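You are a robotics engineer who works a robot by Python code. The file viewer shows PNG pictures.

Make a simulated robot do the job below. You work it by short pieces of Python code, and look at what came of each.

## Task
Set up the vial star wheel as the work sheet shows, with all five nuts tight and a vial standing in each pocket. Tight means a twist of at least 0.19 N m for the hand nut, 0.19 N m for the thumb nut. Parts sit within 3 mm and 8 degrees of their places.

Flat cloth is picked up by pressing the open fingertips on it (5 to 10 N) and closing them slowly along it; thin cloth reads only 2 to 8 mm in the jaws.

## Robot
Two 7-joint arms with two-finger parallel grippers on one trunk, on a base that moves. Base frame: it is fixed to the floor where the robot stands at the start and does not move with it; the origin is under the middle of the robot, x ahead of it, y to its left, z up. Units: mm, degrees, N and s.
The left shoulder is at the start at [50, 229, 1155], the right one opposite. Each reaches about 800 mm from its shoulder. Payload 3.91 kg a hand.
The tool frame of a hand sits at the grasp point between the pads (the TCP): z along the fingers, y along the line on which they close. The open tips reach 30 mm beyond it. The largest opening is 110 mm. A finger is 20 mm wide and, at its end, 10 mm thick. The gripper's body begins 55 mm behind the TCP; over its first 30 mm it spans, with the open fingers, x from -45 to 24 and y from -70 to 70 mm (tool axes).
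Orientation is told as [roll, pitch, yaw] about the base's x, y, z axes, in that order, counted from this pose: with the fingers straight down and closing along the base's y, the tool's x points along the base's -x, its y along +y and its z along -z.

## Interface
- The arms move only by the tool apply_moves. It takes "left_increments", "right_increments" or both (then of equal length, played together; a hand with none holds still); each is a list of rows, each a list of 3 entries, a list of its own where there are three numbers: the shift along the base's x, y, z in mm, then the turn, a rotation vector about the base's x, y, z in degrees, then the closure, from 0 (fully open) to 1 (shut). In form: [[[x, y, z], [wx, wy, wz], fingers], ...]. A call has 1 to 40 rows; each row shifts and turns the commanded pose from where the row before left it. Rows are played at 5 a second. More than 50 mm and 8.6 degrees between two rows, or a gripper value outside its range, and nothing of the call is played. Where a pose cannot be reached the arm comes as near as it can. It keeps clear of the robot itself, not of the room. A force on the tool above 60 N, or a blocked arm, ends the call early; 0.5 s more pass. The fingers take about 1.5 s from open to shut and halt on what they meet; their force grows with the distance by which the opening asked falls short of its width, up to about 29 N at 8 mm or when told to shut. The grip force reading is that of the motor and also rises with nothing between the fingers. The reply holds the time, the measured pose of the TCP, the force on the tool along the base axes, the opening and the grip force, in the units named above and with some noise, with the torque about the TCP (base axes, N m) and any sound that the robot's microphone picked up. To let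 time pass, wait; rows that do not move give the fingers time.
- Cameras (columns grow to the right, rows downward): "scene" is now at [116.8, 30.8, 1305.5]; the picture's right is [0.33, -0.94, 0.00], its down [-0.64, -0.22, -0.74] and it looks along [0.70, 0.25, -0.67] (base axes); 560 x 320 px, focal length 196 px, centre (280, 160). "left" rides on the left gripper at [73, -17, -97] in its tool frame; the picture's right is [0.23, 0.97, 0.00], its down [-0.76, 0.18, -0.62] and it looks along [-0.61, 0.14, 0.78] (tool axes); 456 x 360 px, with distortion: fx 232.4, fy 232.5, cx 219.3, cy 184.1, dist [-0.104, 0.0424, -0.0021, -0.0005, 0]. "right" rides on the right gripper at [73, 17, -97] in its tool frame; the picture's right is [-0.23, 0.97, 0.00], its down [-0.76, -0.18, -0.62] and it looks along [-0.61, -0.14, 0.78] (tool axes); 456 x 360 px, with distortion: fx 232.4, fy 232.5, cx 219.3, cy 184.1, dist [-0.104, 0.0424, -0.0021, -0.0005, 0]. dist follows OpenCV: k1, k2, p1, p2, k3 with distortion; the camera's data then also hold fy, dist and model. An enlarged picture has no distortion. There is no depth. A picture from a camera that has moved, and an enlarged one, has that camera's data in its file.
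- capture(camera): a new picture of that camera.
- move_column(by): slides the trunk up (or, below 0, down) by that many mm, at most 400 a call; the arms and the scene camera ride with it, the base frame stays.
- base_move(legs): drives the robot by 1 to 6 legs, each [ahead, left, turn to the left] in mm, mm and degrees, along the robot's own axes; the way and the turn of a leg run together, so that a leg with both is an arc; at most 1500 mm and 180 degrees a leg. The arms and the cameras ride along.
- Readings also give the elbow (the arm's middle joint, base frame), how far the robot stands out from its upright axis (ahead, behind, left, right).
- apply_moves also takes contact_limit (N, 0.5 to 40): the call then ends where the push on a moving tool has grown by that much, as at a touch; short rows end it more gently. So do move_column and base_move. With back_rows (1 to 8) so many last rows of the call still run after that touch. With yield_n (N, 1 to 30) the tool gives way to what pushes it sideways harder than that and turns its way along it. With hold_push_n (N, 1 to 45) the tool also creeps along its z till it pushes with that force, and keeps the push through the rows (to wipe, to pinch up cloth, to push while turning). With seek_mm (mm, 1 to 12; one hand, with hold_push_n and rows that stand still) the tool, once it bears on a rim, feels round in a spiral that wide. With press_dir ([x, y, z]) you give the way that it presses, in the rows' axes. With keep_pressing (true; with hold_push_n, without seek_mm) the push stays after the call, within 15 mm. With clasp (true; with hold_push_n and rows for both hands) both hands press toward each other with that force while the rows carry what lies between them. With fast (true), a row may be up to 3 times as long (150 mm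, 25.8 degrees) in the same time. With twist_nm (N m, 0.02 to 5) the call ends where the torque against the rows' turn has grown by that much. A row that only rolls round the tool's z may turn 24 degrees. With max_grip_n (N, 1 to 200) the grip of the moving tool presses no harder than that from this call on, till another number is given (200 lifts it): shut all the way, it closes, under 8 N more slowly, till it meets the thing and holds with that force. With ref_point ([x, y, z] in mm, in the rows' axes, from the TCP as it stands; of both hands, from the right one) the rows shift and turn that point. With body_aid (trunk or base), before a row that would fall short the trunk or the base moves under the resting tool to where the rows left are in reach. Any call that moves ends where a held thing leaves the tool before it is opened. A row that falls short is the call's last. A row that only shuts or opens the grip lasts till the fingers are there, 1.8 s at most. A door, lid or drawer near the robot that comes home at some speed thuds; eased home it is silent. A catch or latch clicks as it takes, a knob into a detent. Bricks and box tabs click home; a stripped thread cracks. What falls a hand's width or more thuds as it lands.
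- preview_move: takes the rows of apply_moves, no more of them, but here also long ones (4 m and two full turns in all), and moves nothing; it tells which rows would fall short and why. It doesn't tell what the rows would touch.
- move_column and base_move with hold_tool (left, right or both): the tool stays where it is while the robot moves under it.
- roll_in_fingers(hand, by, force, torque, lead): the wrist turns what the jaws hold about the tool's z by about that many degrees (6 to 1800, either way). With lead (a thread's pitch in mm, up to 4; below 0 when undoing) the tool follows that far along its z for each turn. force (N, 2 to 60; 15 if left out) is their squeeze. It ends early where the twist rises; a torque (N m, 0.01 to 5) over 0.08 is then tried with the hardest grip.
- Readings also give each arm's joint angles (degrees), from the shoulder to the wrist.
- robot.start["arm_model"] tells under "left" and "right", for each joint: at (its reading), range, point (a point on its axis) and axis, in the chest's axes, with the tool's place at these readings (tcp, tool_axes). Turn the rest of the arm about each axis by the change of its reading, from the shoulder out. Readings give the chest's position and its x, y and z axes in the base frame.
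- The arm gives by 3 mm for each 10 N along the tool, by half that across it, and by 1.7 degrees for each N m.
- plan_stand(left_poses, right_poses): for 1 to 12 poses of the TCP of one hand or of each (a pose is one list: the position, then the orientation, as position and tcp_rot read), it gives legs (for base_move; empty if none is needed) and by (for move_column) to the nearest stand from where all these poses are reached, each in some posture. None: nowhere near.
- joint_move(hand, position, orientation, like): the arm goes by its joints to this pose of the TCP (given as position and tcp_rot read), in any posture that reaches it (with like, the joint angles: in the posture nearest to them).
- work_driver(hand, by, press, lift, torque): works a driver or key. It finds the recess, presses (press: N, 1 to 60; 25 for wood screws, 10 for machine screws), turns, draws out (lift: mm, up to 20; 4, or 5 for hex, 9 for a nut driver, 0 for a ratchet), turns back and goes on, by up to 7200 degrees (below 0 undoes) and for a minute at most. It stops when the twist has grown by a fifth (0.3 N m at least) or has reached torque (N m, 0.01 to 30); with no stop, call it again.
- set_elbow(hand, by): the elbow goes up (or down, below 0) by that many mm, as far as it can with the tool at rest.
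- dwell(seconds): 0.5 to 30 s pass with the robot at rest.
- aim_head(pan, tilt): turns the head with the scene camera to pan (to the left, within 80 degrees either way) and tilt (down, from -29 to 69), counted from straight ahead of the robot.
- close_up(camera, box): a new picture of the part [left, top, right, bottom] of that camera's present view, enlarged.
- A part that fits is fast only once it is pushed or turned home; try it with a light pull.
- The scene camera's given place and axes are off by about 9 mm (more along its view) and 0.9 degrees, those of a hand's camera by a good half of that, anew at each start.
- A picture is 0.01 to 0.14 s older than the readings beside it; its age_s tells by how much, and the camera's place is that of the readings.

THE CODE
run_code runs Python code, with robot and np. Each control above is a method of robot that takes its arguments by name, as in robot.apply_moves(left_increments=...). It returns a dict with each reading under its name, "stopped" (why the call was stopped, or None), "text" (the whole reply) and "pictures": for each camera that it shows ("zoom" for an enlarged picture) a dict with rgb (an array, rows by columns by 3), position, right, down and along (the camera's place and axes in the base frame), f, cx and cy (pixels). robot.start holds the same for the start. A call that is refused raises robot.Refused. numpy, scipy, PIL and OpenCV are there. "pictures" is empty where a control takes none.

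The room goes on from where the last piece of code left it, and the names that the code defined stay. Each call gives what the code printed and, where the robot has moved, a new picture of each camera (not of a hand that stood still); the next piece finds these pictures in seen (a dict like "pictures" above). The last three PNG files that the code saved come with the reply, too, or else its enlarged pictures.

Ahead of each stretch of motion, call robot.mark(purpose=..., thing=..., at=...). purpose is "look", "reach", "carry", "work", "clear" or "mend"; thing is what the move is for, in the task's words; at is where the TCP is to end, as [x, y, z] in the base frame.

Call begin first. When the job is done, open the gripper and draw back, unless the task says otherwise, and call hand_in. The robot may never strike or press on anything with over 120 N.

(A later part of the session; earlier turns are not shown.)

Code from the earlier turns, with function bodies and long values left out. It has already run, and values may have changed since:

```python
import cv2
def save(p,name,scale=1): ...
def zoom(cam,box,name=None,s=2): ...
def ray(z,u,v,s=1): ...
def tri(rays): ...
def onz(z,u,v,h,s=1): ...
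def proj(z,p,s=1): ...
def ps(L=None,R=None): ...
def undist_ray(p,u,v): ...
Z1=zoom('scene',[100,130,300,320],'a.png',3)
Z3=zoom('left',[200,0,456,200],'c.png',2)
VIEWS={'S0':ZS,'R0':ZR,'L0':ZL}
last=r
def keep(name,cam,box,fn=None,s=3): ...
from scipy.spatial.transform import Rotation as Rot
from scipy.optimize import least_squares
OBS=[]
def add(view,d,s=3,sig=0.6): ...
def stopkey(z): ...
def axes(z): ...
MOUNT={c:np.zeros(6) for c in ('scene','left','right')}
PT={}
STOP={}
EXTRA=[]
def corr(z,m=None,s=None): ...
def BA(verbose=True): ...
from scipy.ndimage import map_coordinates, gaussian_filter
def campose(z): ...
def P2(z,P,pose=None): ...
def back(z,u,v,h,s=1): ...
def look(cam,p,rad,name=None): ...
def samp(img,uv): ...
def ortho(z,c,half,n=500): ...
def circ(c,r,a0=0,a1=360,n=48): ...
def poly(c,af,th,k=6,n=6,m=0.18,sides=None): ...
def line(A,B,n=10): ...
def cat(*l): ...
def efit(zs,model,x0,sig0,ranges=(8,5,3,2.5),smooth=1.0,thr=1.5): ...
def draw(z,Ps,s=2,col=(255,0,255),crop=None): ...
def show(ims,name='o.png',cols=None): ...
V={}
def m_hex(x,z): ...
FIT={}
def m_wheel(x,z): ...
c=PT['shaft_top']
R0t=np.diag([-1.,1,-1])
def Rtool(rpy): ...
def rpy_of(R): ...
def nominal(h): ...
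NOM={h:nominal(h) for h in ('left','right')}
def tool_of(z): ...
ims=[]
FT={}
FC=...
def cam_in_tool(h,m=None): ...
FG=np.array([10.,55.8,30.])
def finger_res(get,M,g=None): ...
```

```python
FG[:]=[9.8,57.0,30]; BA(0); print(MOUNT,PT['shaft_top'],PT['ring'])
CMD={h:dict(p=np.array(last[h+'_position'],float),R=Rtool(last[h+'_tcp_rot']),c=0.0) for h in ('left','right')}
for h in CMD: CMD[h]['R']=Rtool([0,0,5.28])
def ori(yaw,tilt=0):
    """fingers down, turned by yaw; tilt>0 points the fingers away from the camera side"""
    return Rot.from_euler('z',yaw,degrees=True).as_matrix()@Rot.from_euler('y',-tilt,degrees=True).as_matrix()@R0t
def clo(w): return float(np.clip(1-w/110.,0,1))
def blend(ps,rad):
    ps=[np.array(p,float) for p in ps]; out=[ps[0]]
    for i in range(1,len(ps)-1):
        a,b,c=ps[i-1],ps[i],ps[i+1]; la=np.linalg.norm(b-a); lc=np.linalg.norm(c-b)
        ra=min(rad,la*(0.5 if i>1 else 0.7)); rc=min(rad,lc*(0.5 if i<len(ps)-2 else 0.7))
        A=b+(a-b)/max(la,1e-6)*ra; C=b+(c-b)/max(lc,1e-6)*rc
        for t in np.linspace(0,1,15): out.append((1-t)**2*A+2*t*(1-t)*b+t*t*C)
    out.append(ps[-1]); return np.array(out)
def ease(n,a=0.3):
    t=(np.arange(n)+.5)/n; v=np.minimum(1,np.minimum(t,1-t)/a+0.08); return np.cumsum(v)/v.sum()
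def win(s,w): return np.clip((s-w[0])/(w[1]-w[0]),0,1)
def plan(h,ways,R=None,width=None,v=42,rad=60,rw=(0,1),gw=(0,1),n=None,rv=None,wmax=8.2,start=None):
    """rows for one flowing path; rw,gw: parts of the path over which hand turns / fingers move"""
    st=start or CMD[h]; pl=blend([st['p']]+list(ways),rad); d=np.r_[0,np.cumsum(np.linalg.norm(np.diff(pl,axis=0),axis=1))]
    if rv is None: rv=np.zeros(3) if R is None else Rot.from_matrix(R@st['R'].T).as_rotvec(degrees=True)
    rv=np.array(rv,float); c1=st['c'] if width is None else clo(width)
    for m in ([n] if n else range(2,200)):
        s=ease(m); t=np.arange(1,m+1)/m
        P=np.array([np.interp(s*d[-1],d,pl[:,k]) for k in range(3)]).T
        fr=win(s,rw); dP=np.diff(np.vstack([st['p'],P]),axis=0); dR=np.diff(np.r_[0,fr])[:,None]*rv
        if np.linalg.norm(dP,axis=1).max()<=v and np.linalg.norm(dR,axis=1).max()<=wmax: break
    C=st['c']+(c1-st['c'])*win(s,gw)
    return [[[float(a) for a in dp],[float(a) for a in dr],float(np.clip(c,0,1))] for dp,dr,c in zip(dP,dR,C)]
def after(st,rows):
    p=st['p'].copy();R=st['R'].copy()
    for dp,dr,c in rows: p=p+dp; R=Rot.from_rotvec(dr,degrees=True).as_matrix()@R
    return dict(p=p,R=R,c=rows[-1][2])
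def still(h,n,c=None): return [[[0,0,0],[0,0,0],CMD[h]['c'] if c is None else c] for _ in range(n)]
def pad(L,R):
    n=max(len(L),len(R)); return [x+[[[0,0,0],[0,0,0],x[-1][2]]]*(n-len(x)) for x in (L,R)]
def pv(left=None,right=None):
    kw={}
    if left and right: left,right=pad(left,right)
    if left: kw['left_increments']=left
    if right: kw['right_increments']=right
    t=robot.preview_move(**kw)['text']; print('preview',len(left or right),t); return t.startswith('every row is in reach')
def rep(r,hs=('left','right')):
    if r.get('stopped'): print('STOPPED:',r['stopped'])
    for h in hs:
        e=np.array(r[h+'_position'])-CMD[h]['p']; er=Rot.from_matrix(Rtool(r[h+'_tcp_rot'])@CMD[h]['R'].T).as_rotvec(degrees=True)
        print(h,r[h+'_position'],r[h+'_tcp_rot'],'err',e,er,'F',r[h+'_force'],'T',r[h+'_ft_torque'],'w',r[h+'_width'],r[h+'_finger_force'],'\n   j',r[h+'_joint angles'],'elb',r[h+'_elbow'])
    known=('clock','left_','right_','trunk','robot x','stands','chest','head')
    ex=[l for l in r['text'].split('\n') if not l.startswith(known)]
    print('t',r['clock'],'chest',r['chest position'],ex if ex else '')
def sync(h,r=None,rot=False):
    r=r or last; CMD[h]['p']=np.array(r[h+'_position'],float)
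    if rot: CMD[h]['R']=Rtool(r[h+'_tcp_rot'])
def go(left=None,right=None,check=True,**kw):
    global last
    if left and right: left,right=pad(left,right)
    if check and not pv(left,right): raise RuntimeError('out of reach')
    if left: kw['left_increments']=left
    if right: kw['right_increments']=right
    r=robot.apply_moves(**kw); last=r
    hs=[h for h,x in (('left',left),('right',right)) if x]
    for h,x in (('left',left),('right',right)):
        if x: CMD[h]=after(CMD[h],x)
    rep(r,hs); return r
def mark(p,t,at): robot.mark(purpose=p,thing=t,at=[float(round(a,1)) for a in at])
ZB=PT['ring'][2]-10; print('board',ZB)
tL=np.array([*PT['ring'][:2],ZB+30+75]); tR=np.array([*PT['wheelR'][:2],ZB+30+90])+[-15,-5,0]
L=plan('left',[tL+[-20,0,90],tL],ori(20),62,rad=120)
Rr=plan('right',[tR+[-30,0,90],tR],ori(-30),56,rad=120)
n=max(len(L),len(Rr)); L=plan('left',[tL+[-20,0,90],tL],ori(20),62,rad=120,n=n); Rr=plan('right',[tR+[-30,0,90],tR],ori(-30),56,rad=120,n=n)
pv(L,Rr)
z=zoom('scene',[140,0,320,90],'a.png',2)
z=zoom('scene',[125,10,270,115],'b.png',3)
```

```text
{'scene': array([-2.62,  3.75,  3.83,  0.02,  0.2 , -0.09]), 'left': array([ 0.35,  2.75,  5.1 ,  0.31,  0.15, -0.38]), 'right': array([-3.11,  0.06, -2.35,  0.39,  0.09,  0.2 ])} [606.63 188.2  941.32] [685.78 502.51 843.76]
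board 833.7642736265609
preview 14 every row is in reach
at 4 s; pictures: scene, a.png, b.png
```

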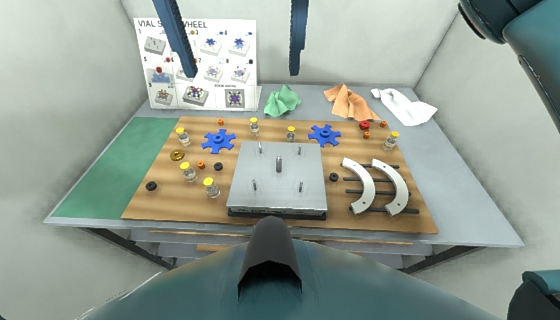

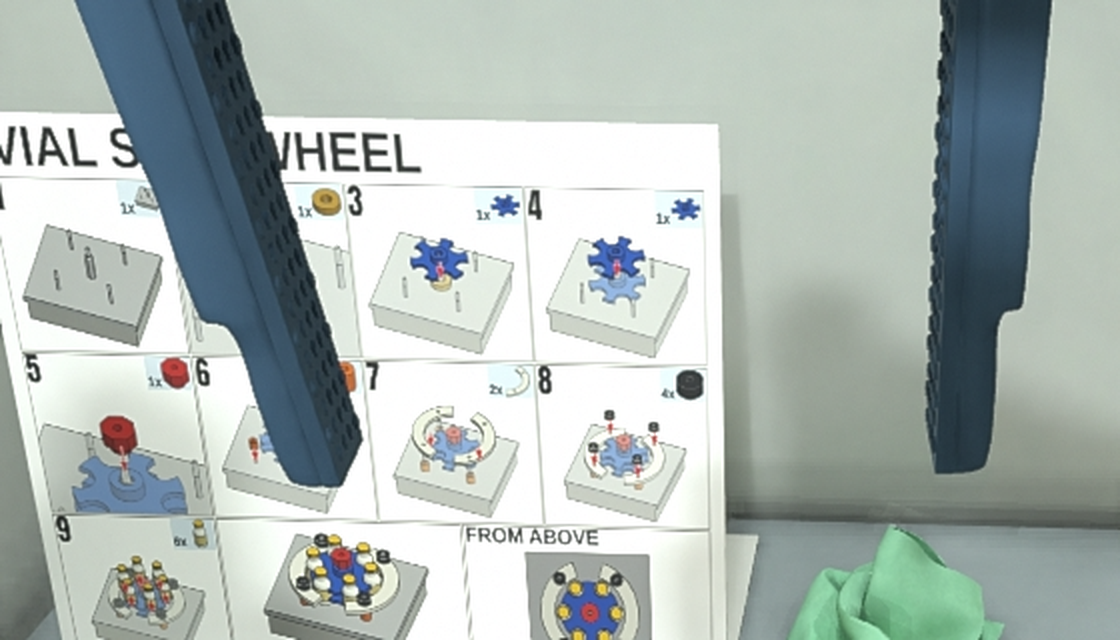

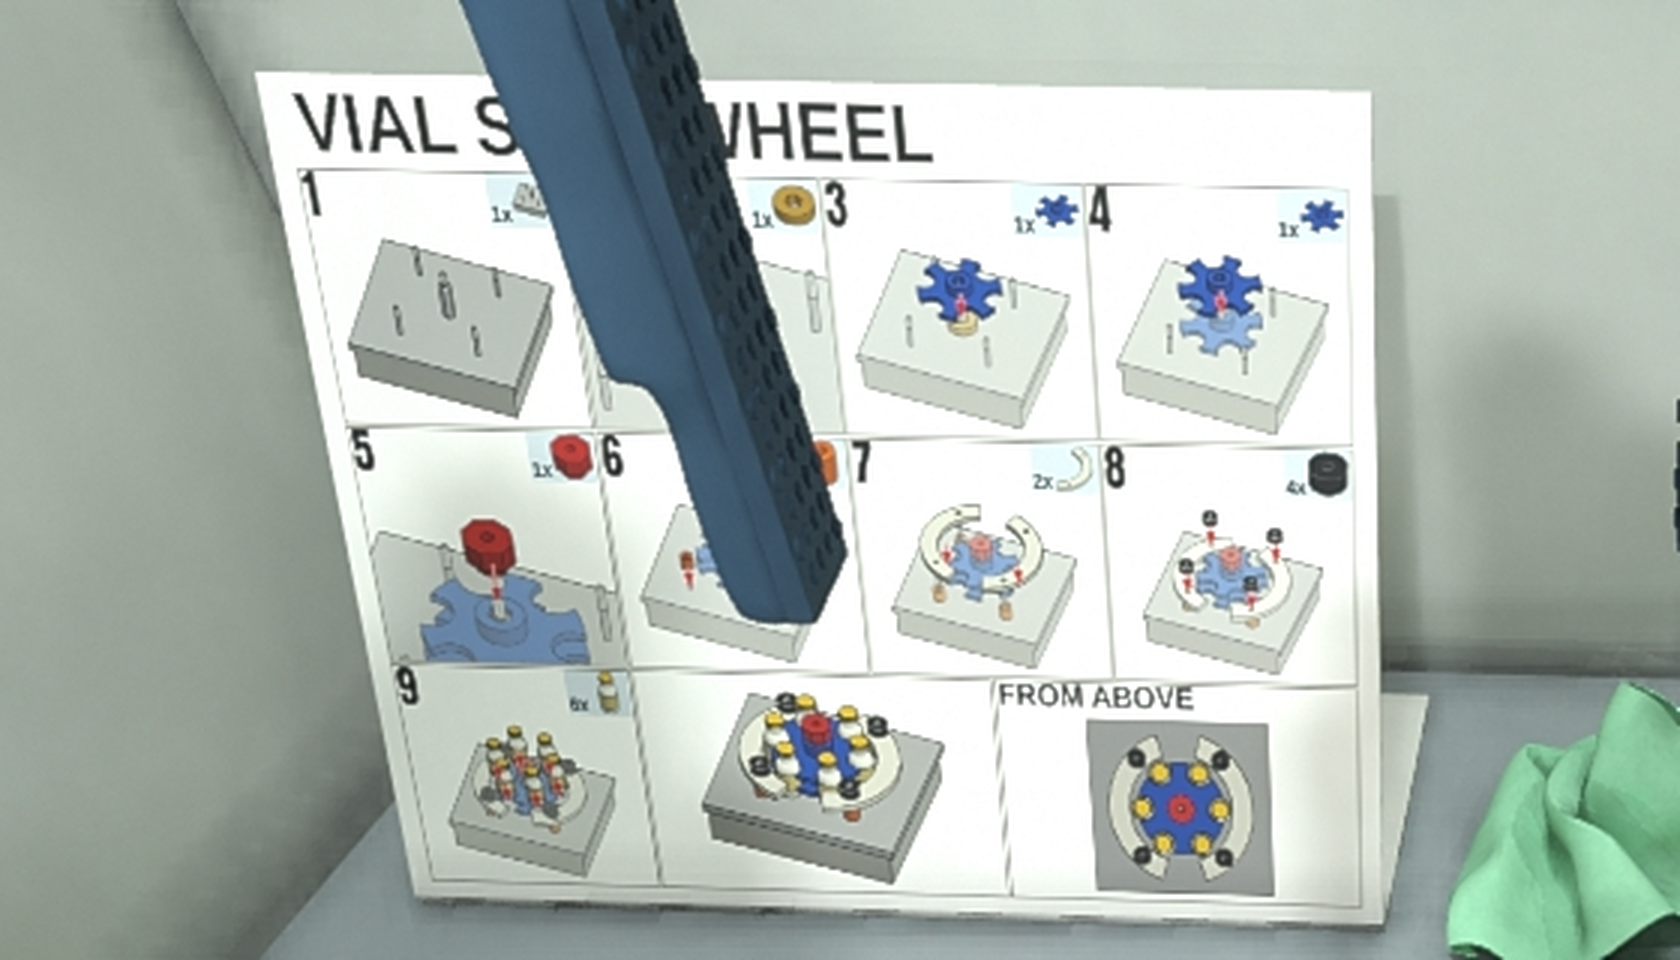

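```python
mark('reach','ring',tL)
r=go(L,Rr)
```

```text
preview 14 every row is in reach
left [686.4, 501.5, 939.0] [0.0, -0.2, 20.1] err [ 0.62 -1.01  0.24] [ 0.07 -0.19  0.1 ] F [0.0, 0.7, 0.4] T [0.02, -0.02, 0.03] w 61.6 0.1 
   j [-61.3, 144.4, 36.8, 83.2, -58.9, 60.7, -137.0] elb [435.4, 590.1, 1265.3]
right [781.5, 35.1, 953.5] [0.0, 0.0, -29.7] err [-0.51 -1.33 -0.26] [0.  0.  0.3] F [0.6, -0.2, -0.5] T [0.0, 0.01, -0.02] w 55.7 0.1 
   j [91.8, 27.8, -95.6, 66.2, -86.6, 86.4, -106.7] elb [551.3, -155.6, 1160.1]
t 7.8 chest [187.5, 166.8, 1155.5] ["left joints allow a turn about the tool's z of: [30.0, -310.0]", "right joints allow a turn about the tool's z of: [280.0, -60.0]"]
at 8 s; pictures: scene, right, left
```

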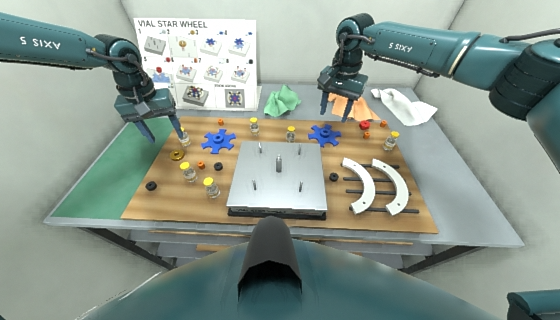

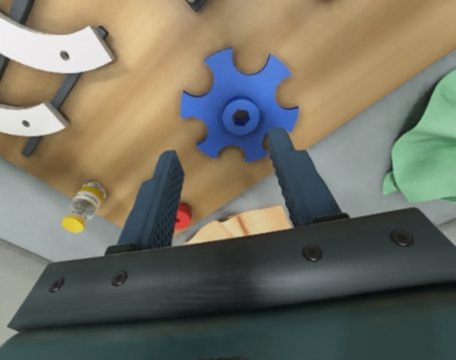

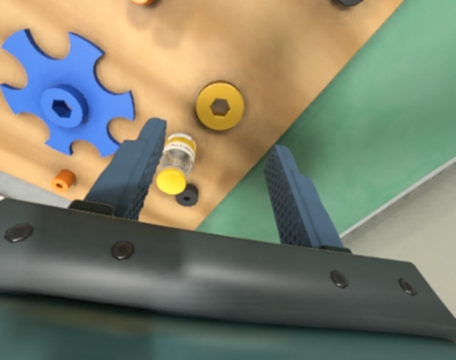

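```python
TH=dict(ring=-3.5,wheelL=-0.5,wheelR=-20.5,hnut=-3.0,tn1=0,tn2=0,tn3=0,tn4=0)
def model_of(n):
    if n=='ring': return (lambda x,z:cat(circ(x[:3],x[4]),poly(x[:3],x[5],x[3]))),[TH[n],20,14.8],[5,.3,.3],30
    if n.startswith('wheel'): return (lambda x,z:cat(circ(x[:3],x[4]),poly(x[:3],x[5],x[3]))),[TH[n],17,14.8],[5,.3,.3],28
    if n.startswith('sp'): return (lambda x,z:cat(circ(x[:3],x[3],n=36),circ(x[:3],x[4],n=20))),[8,3.3],[.3,.3],16
    if n.startswith('tn'): return (lambda x,z:cat(circ(x[:3],x[3],n=48),circ(x[:3],x[4],n=20))),[12.1,3.2],[.3,.3],20
    if n=='hnut': return (lambda x,z:cat(poly(x[:3],x[4],x[3],8),circ(x[:3],x[5],n=20))),[TH[n],32.3,4.2],[10,.5,.3],28
    if n.startswith('vial'): return (lambda x,z:circ(x[:3],x[3],n=40)),[11.2],[.4],20
    if n.startswith('g'): return (lambda x,z:circ(x[:3],x[3],n=24)),[3.3],[.3],10
    if n.startswith('stud'): return (lambda x,z:circ(x[:3],x[3],n=24)),[2.3],[.1],10
    if n.startswith('shaft'): return (lambda x,z:circ(x[:3],x[3],n=24)),[3.1],[.1],10
NV=[0]; TILES=[]
def coarse(z,model,x,rng=3.0,step=.4):
    im=gaussian_filter(np.asarray(z['rgb'],float),(1.5,1.5,0)); po=campose(z); P,T=model(x,z)
    uv=P2(z,P,po); t=P2(z,P+T*.1,po)-uv; t/=np.linalg.norm(t,axis=1)[:,None]; n=np.c_[t[:,1],-t[:,0]]
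    best=None; g=np.arange(-rng,rng+.01,step)
    D=np.array([[a,b,0] for a in g for b in g]); U=P2(z,(P[None]+D[:,None]).reshape(-1,3),po).reshape(len(D),len(P),2)
    sc=np.sqrt(np.linalg.norm(samp(im,U+n*1.5)-samp(im,U-n*1.5),axis=-1)).mean(1)
    x=np.array(x,float); x[:2]+=D[np.argmax(sc),:2]; return x
def tile(z,m,c,rad,txt=''):
    uv=P2(z,c)[0]; o,R=campose(z); rp=rad*z['f']/((c-o)@R[:,2]); s=150/rp
    M=np.array([[s,0,150-s*(uv[0]-.5)],[0,s,150-s*(uv[1]-.5)]]); im=cv2.warpAffine(np.asarray(z['rgb']).astype(np.uint8),M,(300,300),flags=cv2.INTER_CUBIC)
    for u,v in (P2(z,m[0])-uv)*s+150: cv2.circle(im,(int(round(u*16)),int(round(v*16))),14,(255,0,255),-1,cv2.LINE_AA,4)
    cv2.putText(im,txt,(4,16),0,.5,(0,255,0),1); return im
def meas(cam,n,p=None,addobs=True,rng=3.0,sig=None,quiet=False):
    p=np.array(PT[n] if p is None else p,float); model,e0,es,rad=model_of(n)
    NV[0]+=1; vn='v%d_%s_%s'%(NV[0],cam,n); z=look(cam,p,rad*1.3)
    x=coarse(z,model,[*p,*e0],rng); x=efit(z,model,x,[2,2,.001,*es],ranges=(4,3,2.5))
    TILES.append(tile(z,model(x,z),x[:3],rad,cam[0]+' '+n))
    if not quiet: print(cam,n,x,'d',x[:2]-p[:2],efit.info)
    if addobs:
        VIEWS[vn]=z; u,v=P2(z,x[:3])[0]; o,R=campose(z)
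        OBS.append((vn,n,u,v,sig or max(0.6,0.15*z['f']/np.linalg.norm(x[:3]-o))))
    meas.z=z; return x
def flush(name='t.png',cols=6):
    if TILES: show(list(TILES),name,min(cols,len(TILES))); TILES.clear()
for n in ('ring','wheelL','sp2','vial3','tn4'): meas('left',n)
for n in ('wheelR','g1b','g2b','vial6'): meas('right',n)
for n in ('ring','wheelL','wheelR','hnut','sp1','sp2','sp3','sp4','tn1','tn2','tn3','vial1','vial2','vial4','vial5','vial6','g1a','g1b','g2a','g2b','shaft_top','studFL_top','studFR_top','studBL_top','studBR_top'): meas('scene',n,rng=1.2)
flush()
```

```text
left ring [686.12 501.58 843.76  -4.06  19.99  15.13] d [ 0.34 -0.93] n=84/84 inl=77 med=0.25
left wheelL [755.44 389.63 851.1   -0.72  17.07  15.04] d [ 0.83 -1.92] n=84/84 inl=78 med=0.24
left sp2 [844.56 403.17 851.34   8.95   3.53] d [ 1.53 -1.64] n=56/56 inl=53 med=0.41
left vial3 [741.44 492.83 892.51  11.36] d [ 1.63 -0.84] n=39/40 inl=39 med=0.13
left tn4 [785.25 524.69 850.21  12.19   3.27] d [ 1.36 -1.12] n=62/68 inl=54 med=0.50
right wheelR [798.31  42.74 851.11 -20.09  17.02  15.1 ] d [1.3  1.31] n=84/84 inl=84 med=0.15
right g1b [660.11 -26.93 847.98   3.75] d [0.97 0.71] n=24/24 inl=24 med=0.10
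right g2b [ 659.47 -112.44  847.98    3.72] d [1.11 0.15] n=24/24 inl=24 med=0.12
right vial6 [ 751.44 -154.44  892.5    11.35] d [ 2.31 -0.78] n=40/40 inl=34 med=0.36
scene ring [684.62 502.07 843.76  -3.3   20.01  14.53] d [-1.16 -0.43] n=84/84 inl=76 med=0.37
scene wheelL [754.29 391.45 851.1   -0.76  16.98  14.68] d [-0.32 -0.1 ] n=82/84 inl=79 med=0.24
scene wheelR [796.62  41.23 851.11 -20.8   17.06  14.64] d [-0.39 -0.2 ] n=84/84 inl=84 med=0.24
scene hnut [838.46 -98.3  857.3   -3.77  33.09   3.98] d [-0.75 -0.13] n=67/68 inl=67 med=0.15
scene sp1 [645.81 415.2  851.35   8.9    3.36] d [-0.34 -0.17] n=56/56 inl=56 med=0.12
scene sp2 [842.91 404.66 851.34   8.78   3.19] d [-0.12 -0.15] n=56/56 inl=56 med=0.25
scene sp3 [793.77 -97.   851.35   8.97   3.26] d [-0.39  0.05] n=56/56 inl=56 med=0.25
scene sp4 [ 857.   -170.98  851.35    8.87    3.23] d [ 0.32 -0.22] n=56/56 inl=56 med=0.13
scene tn1 [568.81 525.6  850.21  12.1    3.12] d [-0.71 -0.33] n=68/68 inl=64 med=0.35
scene tn2 [641.32 363.69 850.21  12.12   3.23] d [-0.26 -0.38] n=67/68 inl=62 med=0.24
scene tn3 [617.55  36.8  850.2   12.08   3.26] d [-0.45 -0.18] n=68/68 inl=62 med=0.22
scene vial1 [558.97 357.15 892.51  11.23] d [-0.2  -0.04] n=40/40 inl=40 med=0.14
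scene vial2 [604.7  430.95 892.51  11.21] d [-0.12  0.09] n=40/40 inl=40 med=0.19
scene vial4 [797.89 276.79 892.51  11.11] d [-0.4  -0.09] n=40/40 inl=40 med=0.26
scene vial5 [759.59 156.81 892.51  11.15] d [-0.62  0.11] n=40/40 inl=40 med=0.15
scene vial6 [ 748.97 -154.19  892.5    11.24] d [-0.16 -0.52] n=40/40 inl=40 med=0.25
scene g1a [539.83 -26.62 847.98   3.54] d [-0.26 -0.  ] n=24/24 inl=24 med=0.12
scene g1b [658.81 -27.63 847.98   3.46] d [-0.34  0.01] n=24/24 inl=24 med=0.06
scene g2a [ 538.92 -111.56  847.98    3.53] d [-0.24 -0.01] n=24/24 inl=24 med=0.09
scene g2b [ 657.89 -112.58  847.98    3.45] d [-0.47  0.02] n=24/24 inl=24 med=0.12
scene shaft_top [607.   188.18 941.32   2.87] d [ 0.37 -0.02] n=24/24 inl=24 med=0.12
scene studFL_top [547.33 242.45 921.56   1.83] d [0.18 0.02] n=24/24 inl=24 med=0.10
scene studFR_top [546.37 134.94 921.57   1.85] d [ 0.2  -0.09] n=24/24 inl=24 med=0.11
scene studBL_top [665.29 239.57 921.56   1.35] d [-0.89 -1.86] n=23/24 inl=18 med=0.53
scene studBR_top [667.36 133.87 921.57   2.73] d [ 2.05 -0.42] n=22/24 inl=16 med=0.63
at 8 s; pictures: t.png
```

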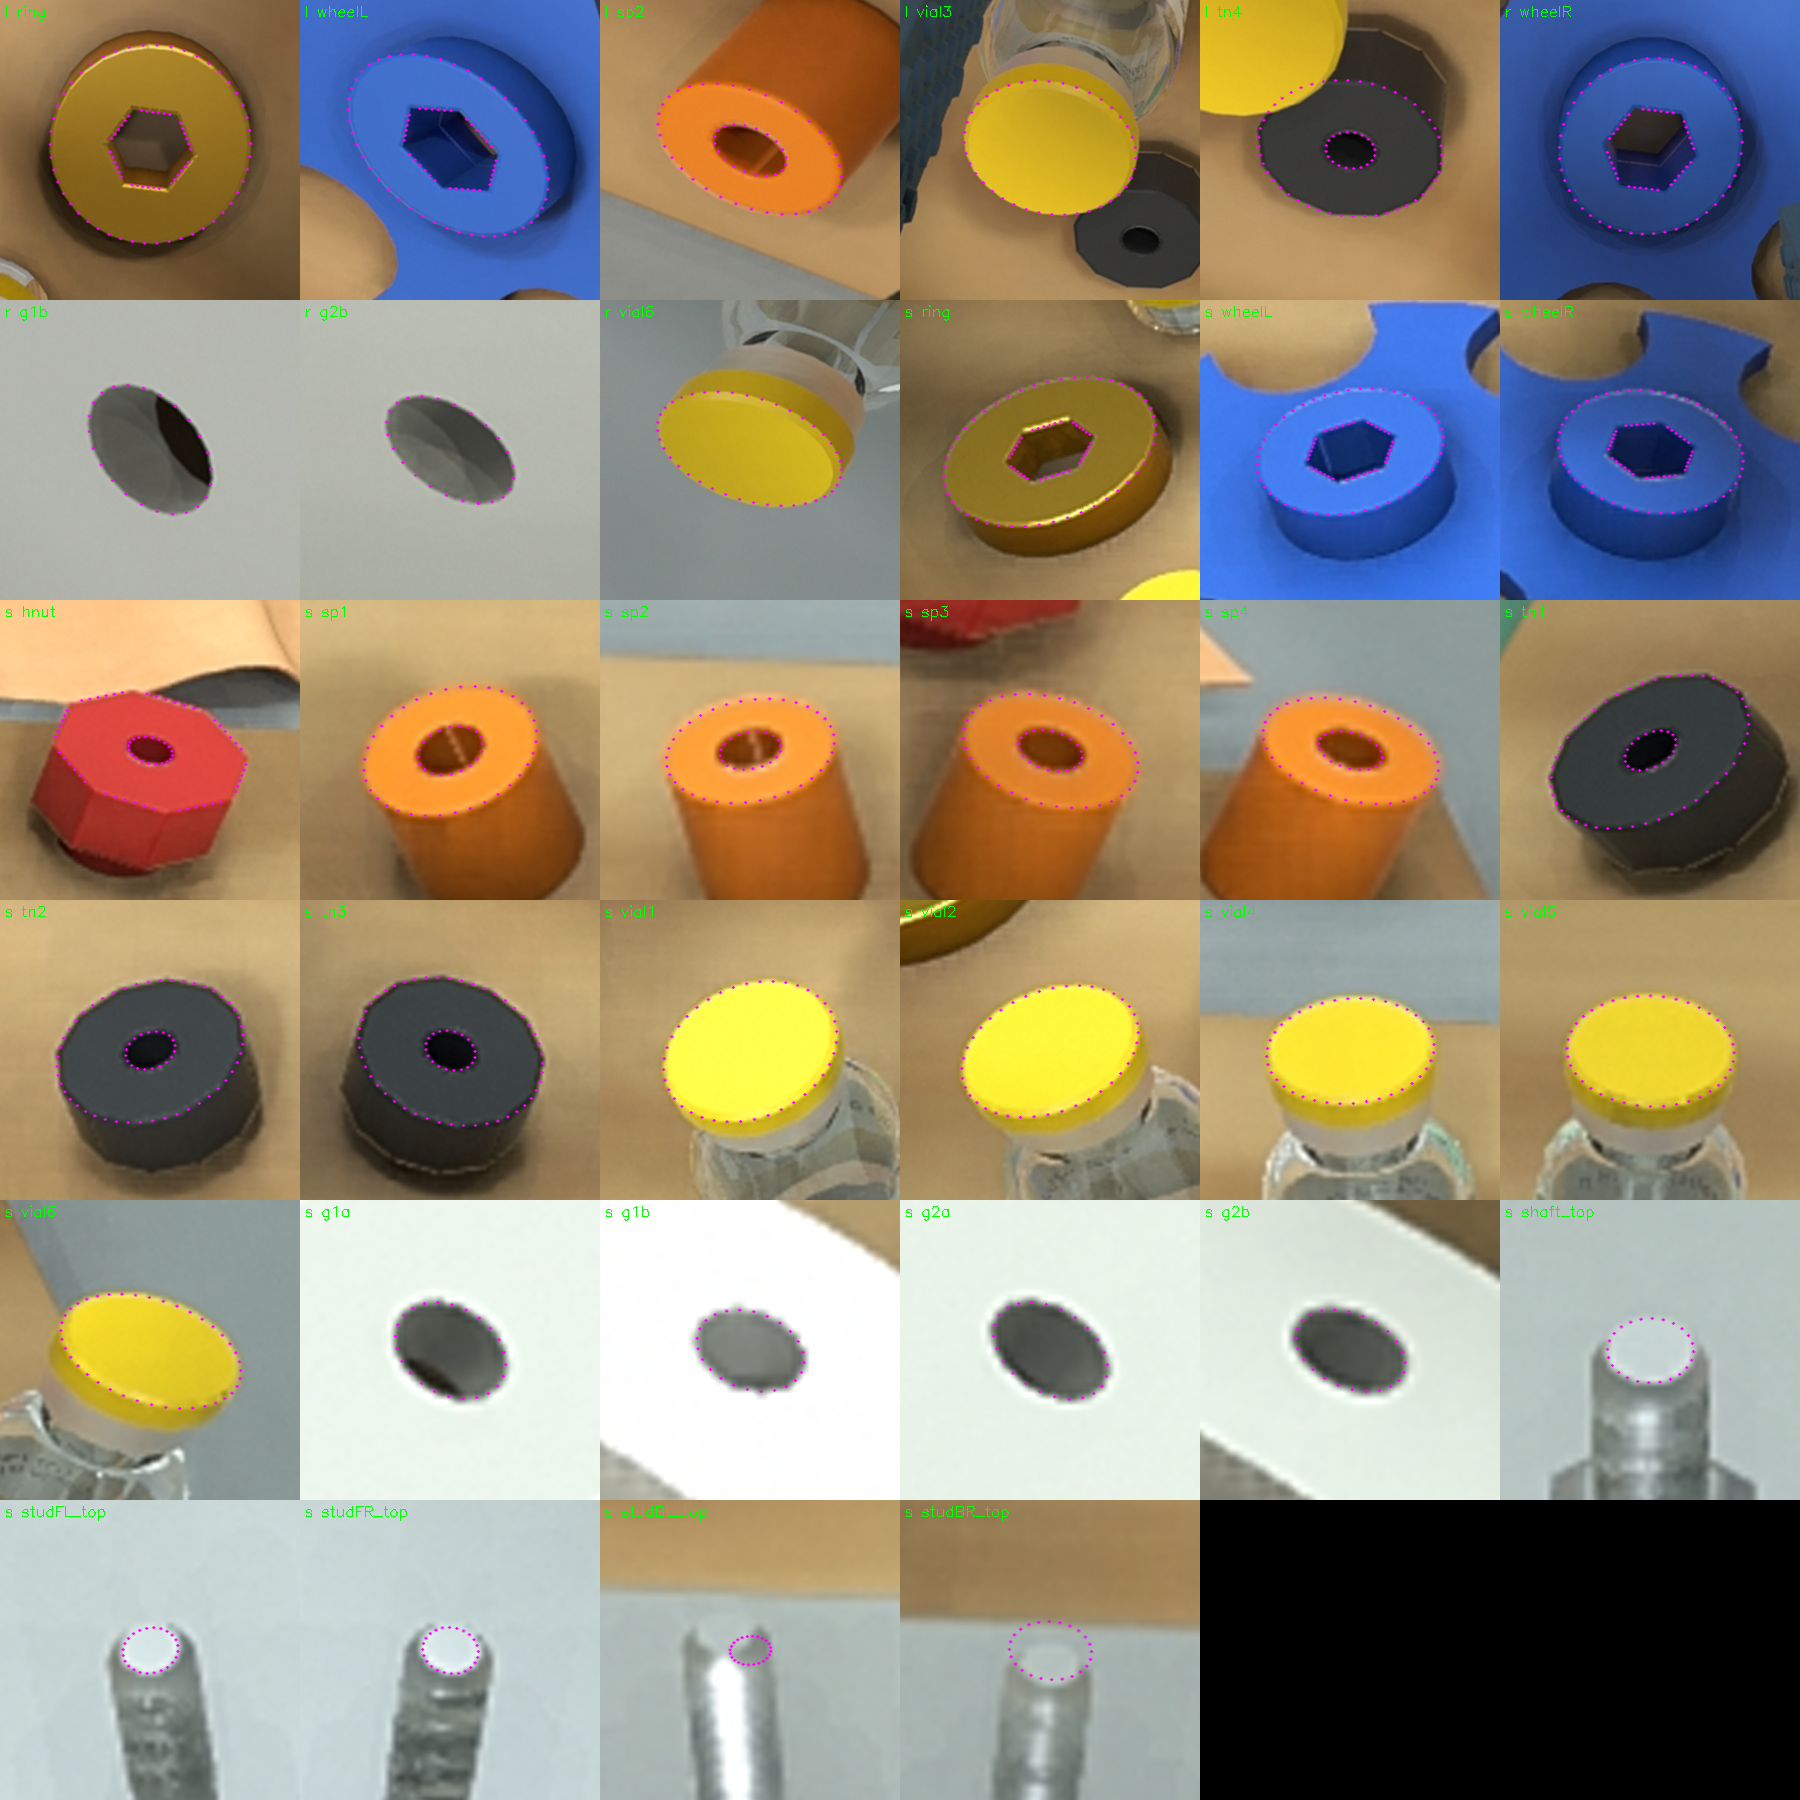

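```python
OBS[:]=[o for o in OBS if not (o[0].startswith('v') and o[1] in ('studBL_top','studBR_top'))]
def model_of(n):
    if n=='ring': return (lambda x,z:cat(circ(x[:3],x[4]),poly(x[:3],x[5],x[3]))),[TH[n],20,15.0],[5,.3,.3],30
    if n.startswith('wheel'): return (lambda x,z:cat(circ(x[:3],x[4]),poly(x[:3],x[5],x[3]))),[TH[n],17,15.0],[5,.3,.3],28
    if n.startswith('sp'): return (lambda x,z:cat(circ(x[:3],x[3],n=36),circ(x[:3],x[4],n=20))),[8.95,3.5],[.3,.3],16
    if n.startswith('tn'): return (lambda x,z:cat(circ(x[:3],x[3],n=48),circ(x[:3],x[4],n=20))),[12.15,3.25],[.3,.3],20
    if n=='hnut': return (lambda x,z:cat(poly(x[:3],x[4],x[3],8),circ(x[:3],x[5],n=20))),[TH[n],33.1,4.2],[10,.5,.3],28
    if n.startswith('vial'): return (lambda x,z:circ(x[:3],x[3],n=40)),[11.3],[.3],20
    if n.startswith('g'): return (lambda x,z:circ(x[:3],x[3],n=24)),[3.7],[.2],10
    if n.startswith('stud'): return (lambda x,z:circ(x[:3],x[3],n=24)),[1.9],[.1],10
    if n.startswith('shaft'): return (lambda x,z:circ(x[:3],x[3],n=24)),[2.9],[.1],10
BA(0); print(MOUNT)
for n in sorted(PT): print(n,PT[n],end='; ')
def toolpose(z):
    o,R=campose(z); t,Rc=cam_in_tool(z['cam']); Rt=R@Rc.T; return o-Rt@t,Rt
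def now(h):
    z=dict(robot.capture(camera=h)['pictures'][h],cam=h); return toolpose(z)
def status(h):
    p,R=now(h); print('\n',h,'tool by camera',p,rpy_of(R),'cmd',CMD[h]['p'],rpy_of(CMD[h]['R']),'read',last[h+'_position'],last[h+'_tcp_rot']); return p,R
status('left');status('right')
for v in STOP:
    if v.endswith('left_ring') or v.endswith('right_wheelR') or v.endswith('scene_ring'): print(v,STOP[v])
```

```text
{'scene': array([-2.64,  3.5 ,  4.45,  0.14,  0.21, -0.17]), 'left': array([ 0.7 ,  2.56,  5.12,  0.23,  0.06, -0.52]), 'right': array([-3.18, -0.28, -2.29,  0.25,  0.11,  0.17])}
g1a [541.22 -26.26 849.19]; g1b [660.22 -27.22 849.19]; g2a [ 540.41 -111.09  849.18]; g2b [ 659.52 -112.2   849.19]; hnut [839.34 -97.42 859.33]; plateBL [711.94 301.94 882.62]; plateBR [710.22  73.08 882.62]; plateFL [503.03 302.89 882.61]; plateFR [502.03  75.04 882.62]; ring [685.69 501.86 844.95]; shaft_top [606.96 188.29 943.06]; sp1 [646.16 414.69 853.12]; sp2 [842.99 404.46 853.13]; sp3 [794.86 -96.31 853.13]; sp4 [ 858.14 -170.18  853.13]; studBL_top [666.4  241.44 923.15]; studBR_top [665.7  134.6  923.15]; studFL_top [547.65 242.28 923.15]; studFR_top [546.83 135.18 923.16]; tn1 [569.73 525.1  851.19]; tn2 [642.28 363.75 851.2 ]; tn3 [619.09  37.1  851.19]; tn4 [784.38 525.1  851.19]; vial1 [559.62 356.77 893.74]; vial2 [605.11 430.38 893.74]; vial3 [740.25 493.29 893.74]; vial4 [798.78 277.02 893.74]; vial5 [760.81 157.04 893.74]; vial6 [ 750.73 -153.68  893.72]; wheelL [754.25 391.08 853.17]; wheelR [797.09  42.04 853.18]; 
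 left tool by camera [686.65 501.73 938.79] [-0.11 -0.14 19.95] cmd [685.78 502.51 938.76] [ 0.  0. 20.] read [686.4, 501.5, 939.0] [0.0, -0.2, 20.1]

 right tool by camera [781.78  33.35 953.51] [ -0.13   0.03 -29.77] cmd [782.01  36.43 953.76] [  0.   0. -30.] read [781.5, 35.1, 953.5] [0.0, 0.0, -29.7]
v1_left_ring [ 0.54  0.03  0.22 -0.    0.02 -0.01]
v6_right_wheelR [-0.99  0.06  0.29 -0.   -0.03  0.03]
v10_scene_ring [ 0.11  0.07  0.32  0.02 -0.    0.03]
at 8 s; pictures: none, as the robot has not moved
```

```python
ZB=PT['ring'][2]-10
def offs(h):
    p,R=now(h); return p-CMD[h]['p']
def arm(h,rows,**kw): return go(**{h:rows},**kw)
e=offs('left'); g=np.array([*PT['ring'][:2],ZB+31.5])-e
mark('reach','ring',g)
arm('left',plan('left',[g+[0,0,6]],width=52,v=25))
arm('left',plan('left',[g],n=2),contact_limit=4)
if not last['stopped']:
    arm('left',still('left',1,1.0),check=False)
hv=np.array([*PT['shaft_top'][:2],PT['shaft_top'][2]+45+31.5])
L=plan('left',[g+[0,0,110],hv+[10,60,5],hv],ori(23.4),rad=70,rw=(.2,.9)); pv(L)
```

```text
preview 4 left hand would fall short: row 4 (row 4: joint 1, 2 at its end (1 is at the shoulder); short by 12.0 mm and 0.0 degrees; another posture of the arm reaches the last pose; with body_aid the robot looks for a place from which the rows are in reach)
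Traceback (most recent call last):
  File "code24", line 8, in <module>
    arm('left',plan('left',[g+[0,0,6]],width=52,v=25))
    ~~~^^^^^^^^^^^^^^^^^^^^^^^^^^^^^^^^^^^^^^^^^^^^^^^
  File "code24", line 5, in arm
    def arm(h,rows,**kw): return go(**{h:rows},**kw)
                                 ~~^^^^^^^^^^^^^^^^^
  File "code20", line 59, in go
    if check and not pv(left,right): raise RuntimeError('out of reach')
                                     ^^^^^^^^^^^^^^^^^^^^^^^^^^^^^^^^^^
RuntimeError: out of reach
at 8 s; pictures: scene
```

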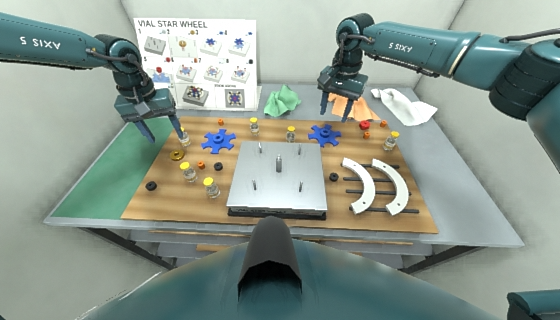

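```python
AM=robot.start['arm_model']
CH=dict(p=np.array([187.2,166.7,1155.4]),R=Rot.from_euler('z',5.27,degrees=True).as_matrix())
def fk(h,q,ch=None):
    ch=ch or CH; m=AM[h]; R=np.eye(3); t=np.zeros(3); pts=[]
    for i in range(7):
        p=np.array(m['point'][i]); a=np.array(m['axis'][i]); a=a/np.linalg.norm(a)
        pts.append(R@p+t); Ri=Rot.from_rotvec(a*np.radians(q[i]-m['at'][i])).as_matrix()
        t=R@(p-Ri@p)+t; R=R@Ri
    tcp=R@np.array(m['tcp'])+t; Rt=R@np.array(m['tool_axes']).T
    return ch['R']@tcp+ch['p'],ch['R']@Rt,np.array(pts)@ch['R'].T+ch['p']
for h in ('left','right'):
    p,R,pt=fk(h,last[h+'_joint angles']); print(h,p,rpy_of(R),pt[3],last[h+'_position'],last[h+'_elbow'])
print(last['stands out'])
def ik(h,p,R,q0,w=0.02,ch=None,elz=None):
    lo,hi=np.array(AM[h]['range']).T; q0=np.clip(q0,lo+1,hi-1)
    def f(q):
        a,b,pt=fk(h,q,ch); return np.r_[a-p,Rot.from_matrix(b@R.T).as_rotvec(degrees=True)*3,(q-q0)*w*.1,([] if elz is None else [(pt[3][2]-elz)*.02])]
    s=least_squares(f,q0,bounds=(lo,hi)); return s.x,np.linalg.norm(s.fun[:6])
q0=np.array(last['left_joint angles'])
for name,tp,yaw in (('ring',[686,502,940],20),('shaft',[607,188,1020],23)):
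    for elz in (1100,1200,1260):
        q1,er=ik('left',np.array(tp),ori(yaw),np.array([90,30,-90,80,-80,85,-110.]) *[1,1,1,1,1,1,1],elz=elz)
        print(name,elz,q1,round(er,2),fk('left',q1)[2][3])
        path=[fk('left',q0+(q1-q0)*t) for t in np.linspace(0,1,21)]
        print('   max y tcp',max(a[0][1] for a in path),'wrist',max(a[2][5][1] for a in path),'elbow',max(a[2][3][1] for a in path),'min z',min(a[0][2] for a in path),'mid',path[10][0],rpy_of(path[10][1]))
Za=dict(zoom('scene',[60,0,200,130],'a.png',2),cam='scene')
save(robot.start['pictures']['scene'],'b.png',3)
```

```text
left [687.76 501.56 939.26] [-0.23 -0.18 19.99] [ 434.23  590.88 1265.79] [686.4, 501.5, 939.0] [435.4, 590.1, 1265.3]
right [782.66  34.19 954.11] [ -0.1    0.05 -29.81] [ 551.87 -157.16 1162.42] [781.5, 35.1, 953.5] [551.3, -155.6, 1160.1]
[633.0, 295.0, 473.0, 421.0]
ring 1100 [  74.24   46.5   -70.53   83.5  -101.67   96.49 -130.78] 0.0 [ 415.9   630.63 1100.2 ]
   max y tcp 800.0257199050725 wrist 797.64567923648 elbow 709.8653994284994 min z 870.5474234416765 mid [495.16 789.42 943.61] [-3.36  0.93 60.23]
ring 1200 [ 103.22   45.49 -115.08   83.5   -78.75   75.81 -130.71] 0.0 [ 421.94  627.62 1199.84]
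   max y tcp 803.1169649673427 wrist 811.5252066121573 elbow 709.8085439918304 min z 846.7968883697087 mid [495.24 767.28 902.64] [-12.19   7.09  65.67]
ring 1260 [ 117.53   37.12 -140.36   83.49  -61.53   62.62 -135.8 ] 0.0 [ 431.88  596.93 1259.59]
   max y tcp 795.9672913237948 wrist 815.6909426353573 elbow 709.7416594595638 min z 821.1884165058284 mid [507.03 725.57 859.37] [-19.38  14.42  65.9 ]
shaft 1100 [  78.23    8.14  -66.29   93.32 -101.23  112.23  -81.75] 0.0 [ 516.95  453.01 1100.19]
   max y tcp 747.552650927682 wrist 771.545452757636 elbow 709.8579066987593 min z 849.8167085269531 mid [512.12 662.75 868.86] [-5.05 22.95 75.12]
shaft 1200 [ 98.34  12.35 -89.93  93.32 -81.76  91.38 -81.2 ] 0.0 [ 514.26  473.83 1200.01]
   max y tcp 745.5461304075795 wrist 776.2871368493572 elbow 709.8355054115343 min z 877.7235306465363 mid [550.07 639.46 885.08] [-15.18  26.87  74.97]
shaft 1260 [ 110.74   10.81 -104.43   93.32  -69.91   79.13  -84.29] 0.0 [ 501.09  464.93 1259.9 ]
   max y tcp 743.6240490939695 wrist 779.5869291993856 elbow 709.8578026053001 min z 889.3836350045781 mid [574.32 616.18 891.2 ] [-22.45  30.48  72.72]
at 8 s; pictures: a.png, b.png
```

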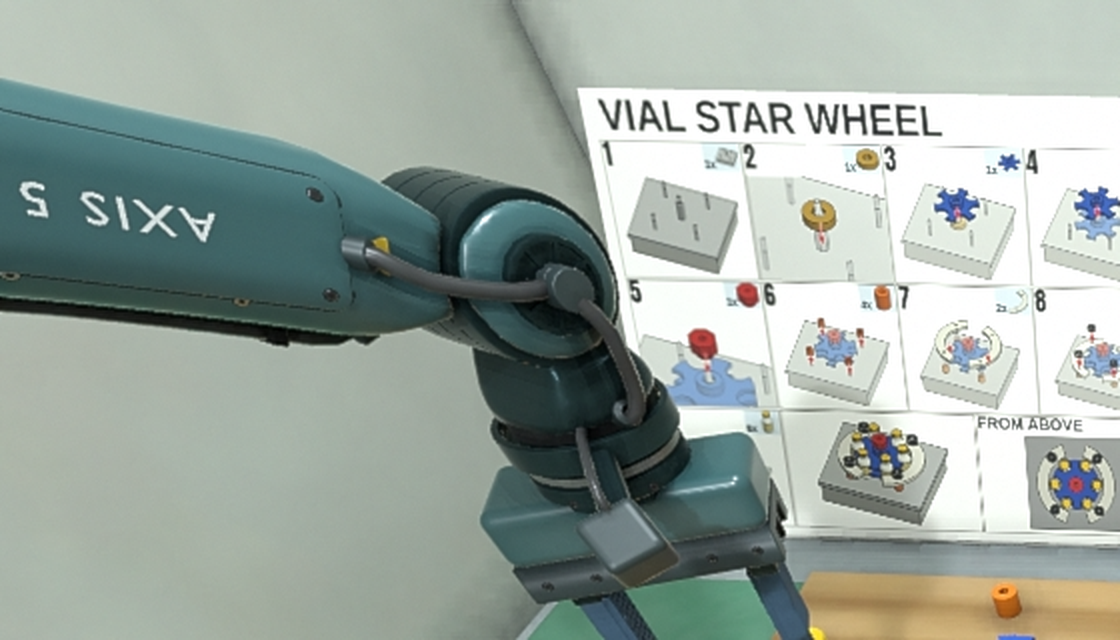

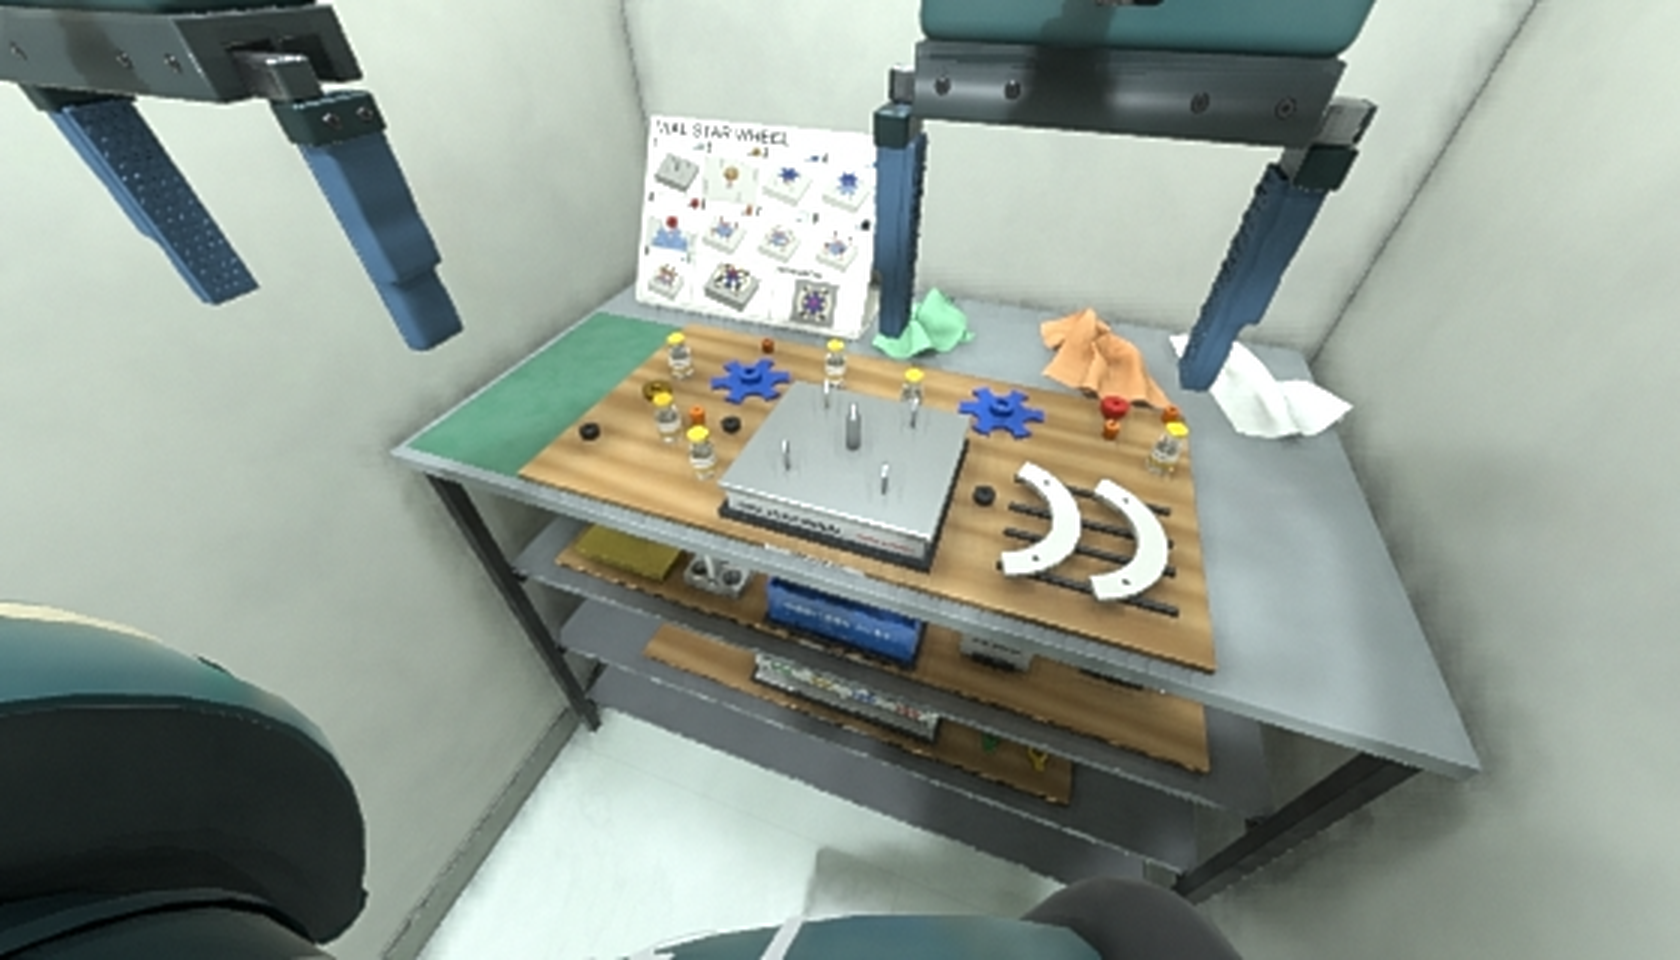

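```python
Zb=dict(zoom('scene',[395,0,475,100],'a.png',3),cam='scene')
S0c=dict(robot.start['pictures']['scene'],cam='scene')
def cray(z,u,v,s):
    o,R=campose(z); d=R@np.array([(u/s-z['cx'])/z['f'],(v/s-z['cy'])/z['f'],1]); return o,d/np.linalg.norm(d)
Z1['cam']='scene'; Z3['cam']='left'
for uv in [(806,560),(540,950),(650,785)]: print('floor edge S',back(Z1,*uv,0,3))
for uv in [(310,355),(463,3)]: print('floor edge L',back(Z3,*uv,0,2))
for z,uv,s in ((S0c,(623,2),3),(S0c,(644,110),3),(Za,(513,2),2),(Za,(588,160),2),(S0c,(1538,2),3),(S0c,(1320,345),3)):
    o,d=cray(z,*uv,s); print(o[:2],d[1]/d[0])
show([cv2.resize(np.asarray(Z1['rgb'])[160:320,140:300].astype(np.uint8),None,fx=6,fy=6,interpolation=cv2.INTER_CUBIC)],'b.png')
```

```text
floor edge S [501.47 784.67   0.  ]
floor edge S [ 66.77 779.67   0.  ]
floor edge S [222.66 784.21   0.  ]
floor edge L [498.98 779.76   0.  ]
floor edge L [ 43.42 783.46   0.  ]
[116.55  33.68] 0.7097499226517948
[116.55  33.68] 0.7086129534736504
[300.65 175.25] 0.6978654450622634
[300.65 175.25] 0.6997527040042891
[116.55  33.68] -0.4322235690120812
[116.55  33.68] -0.4279468603171851
at 8 s; pictures: a.png, b.png
```

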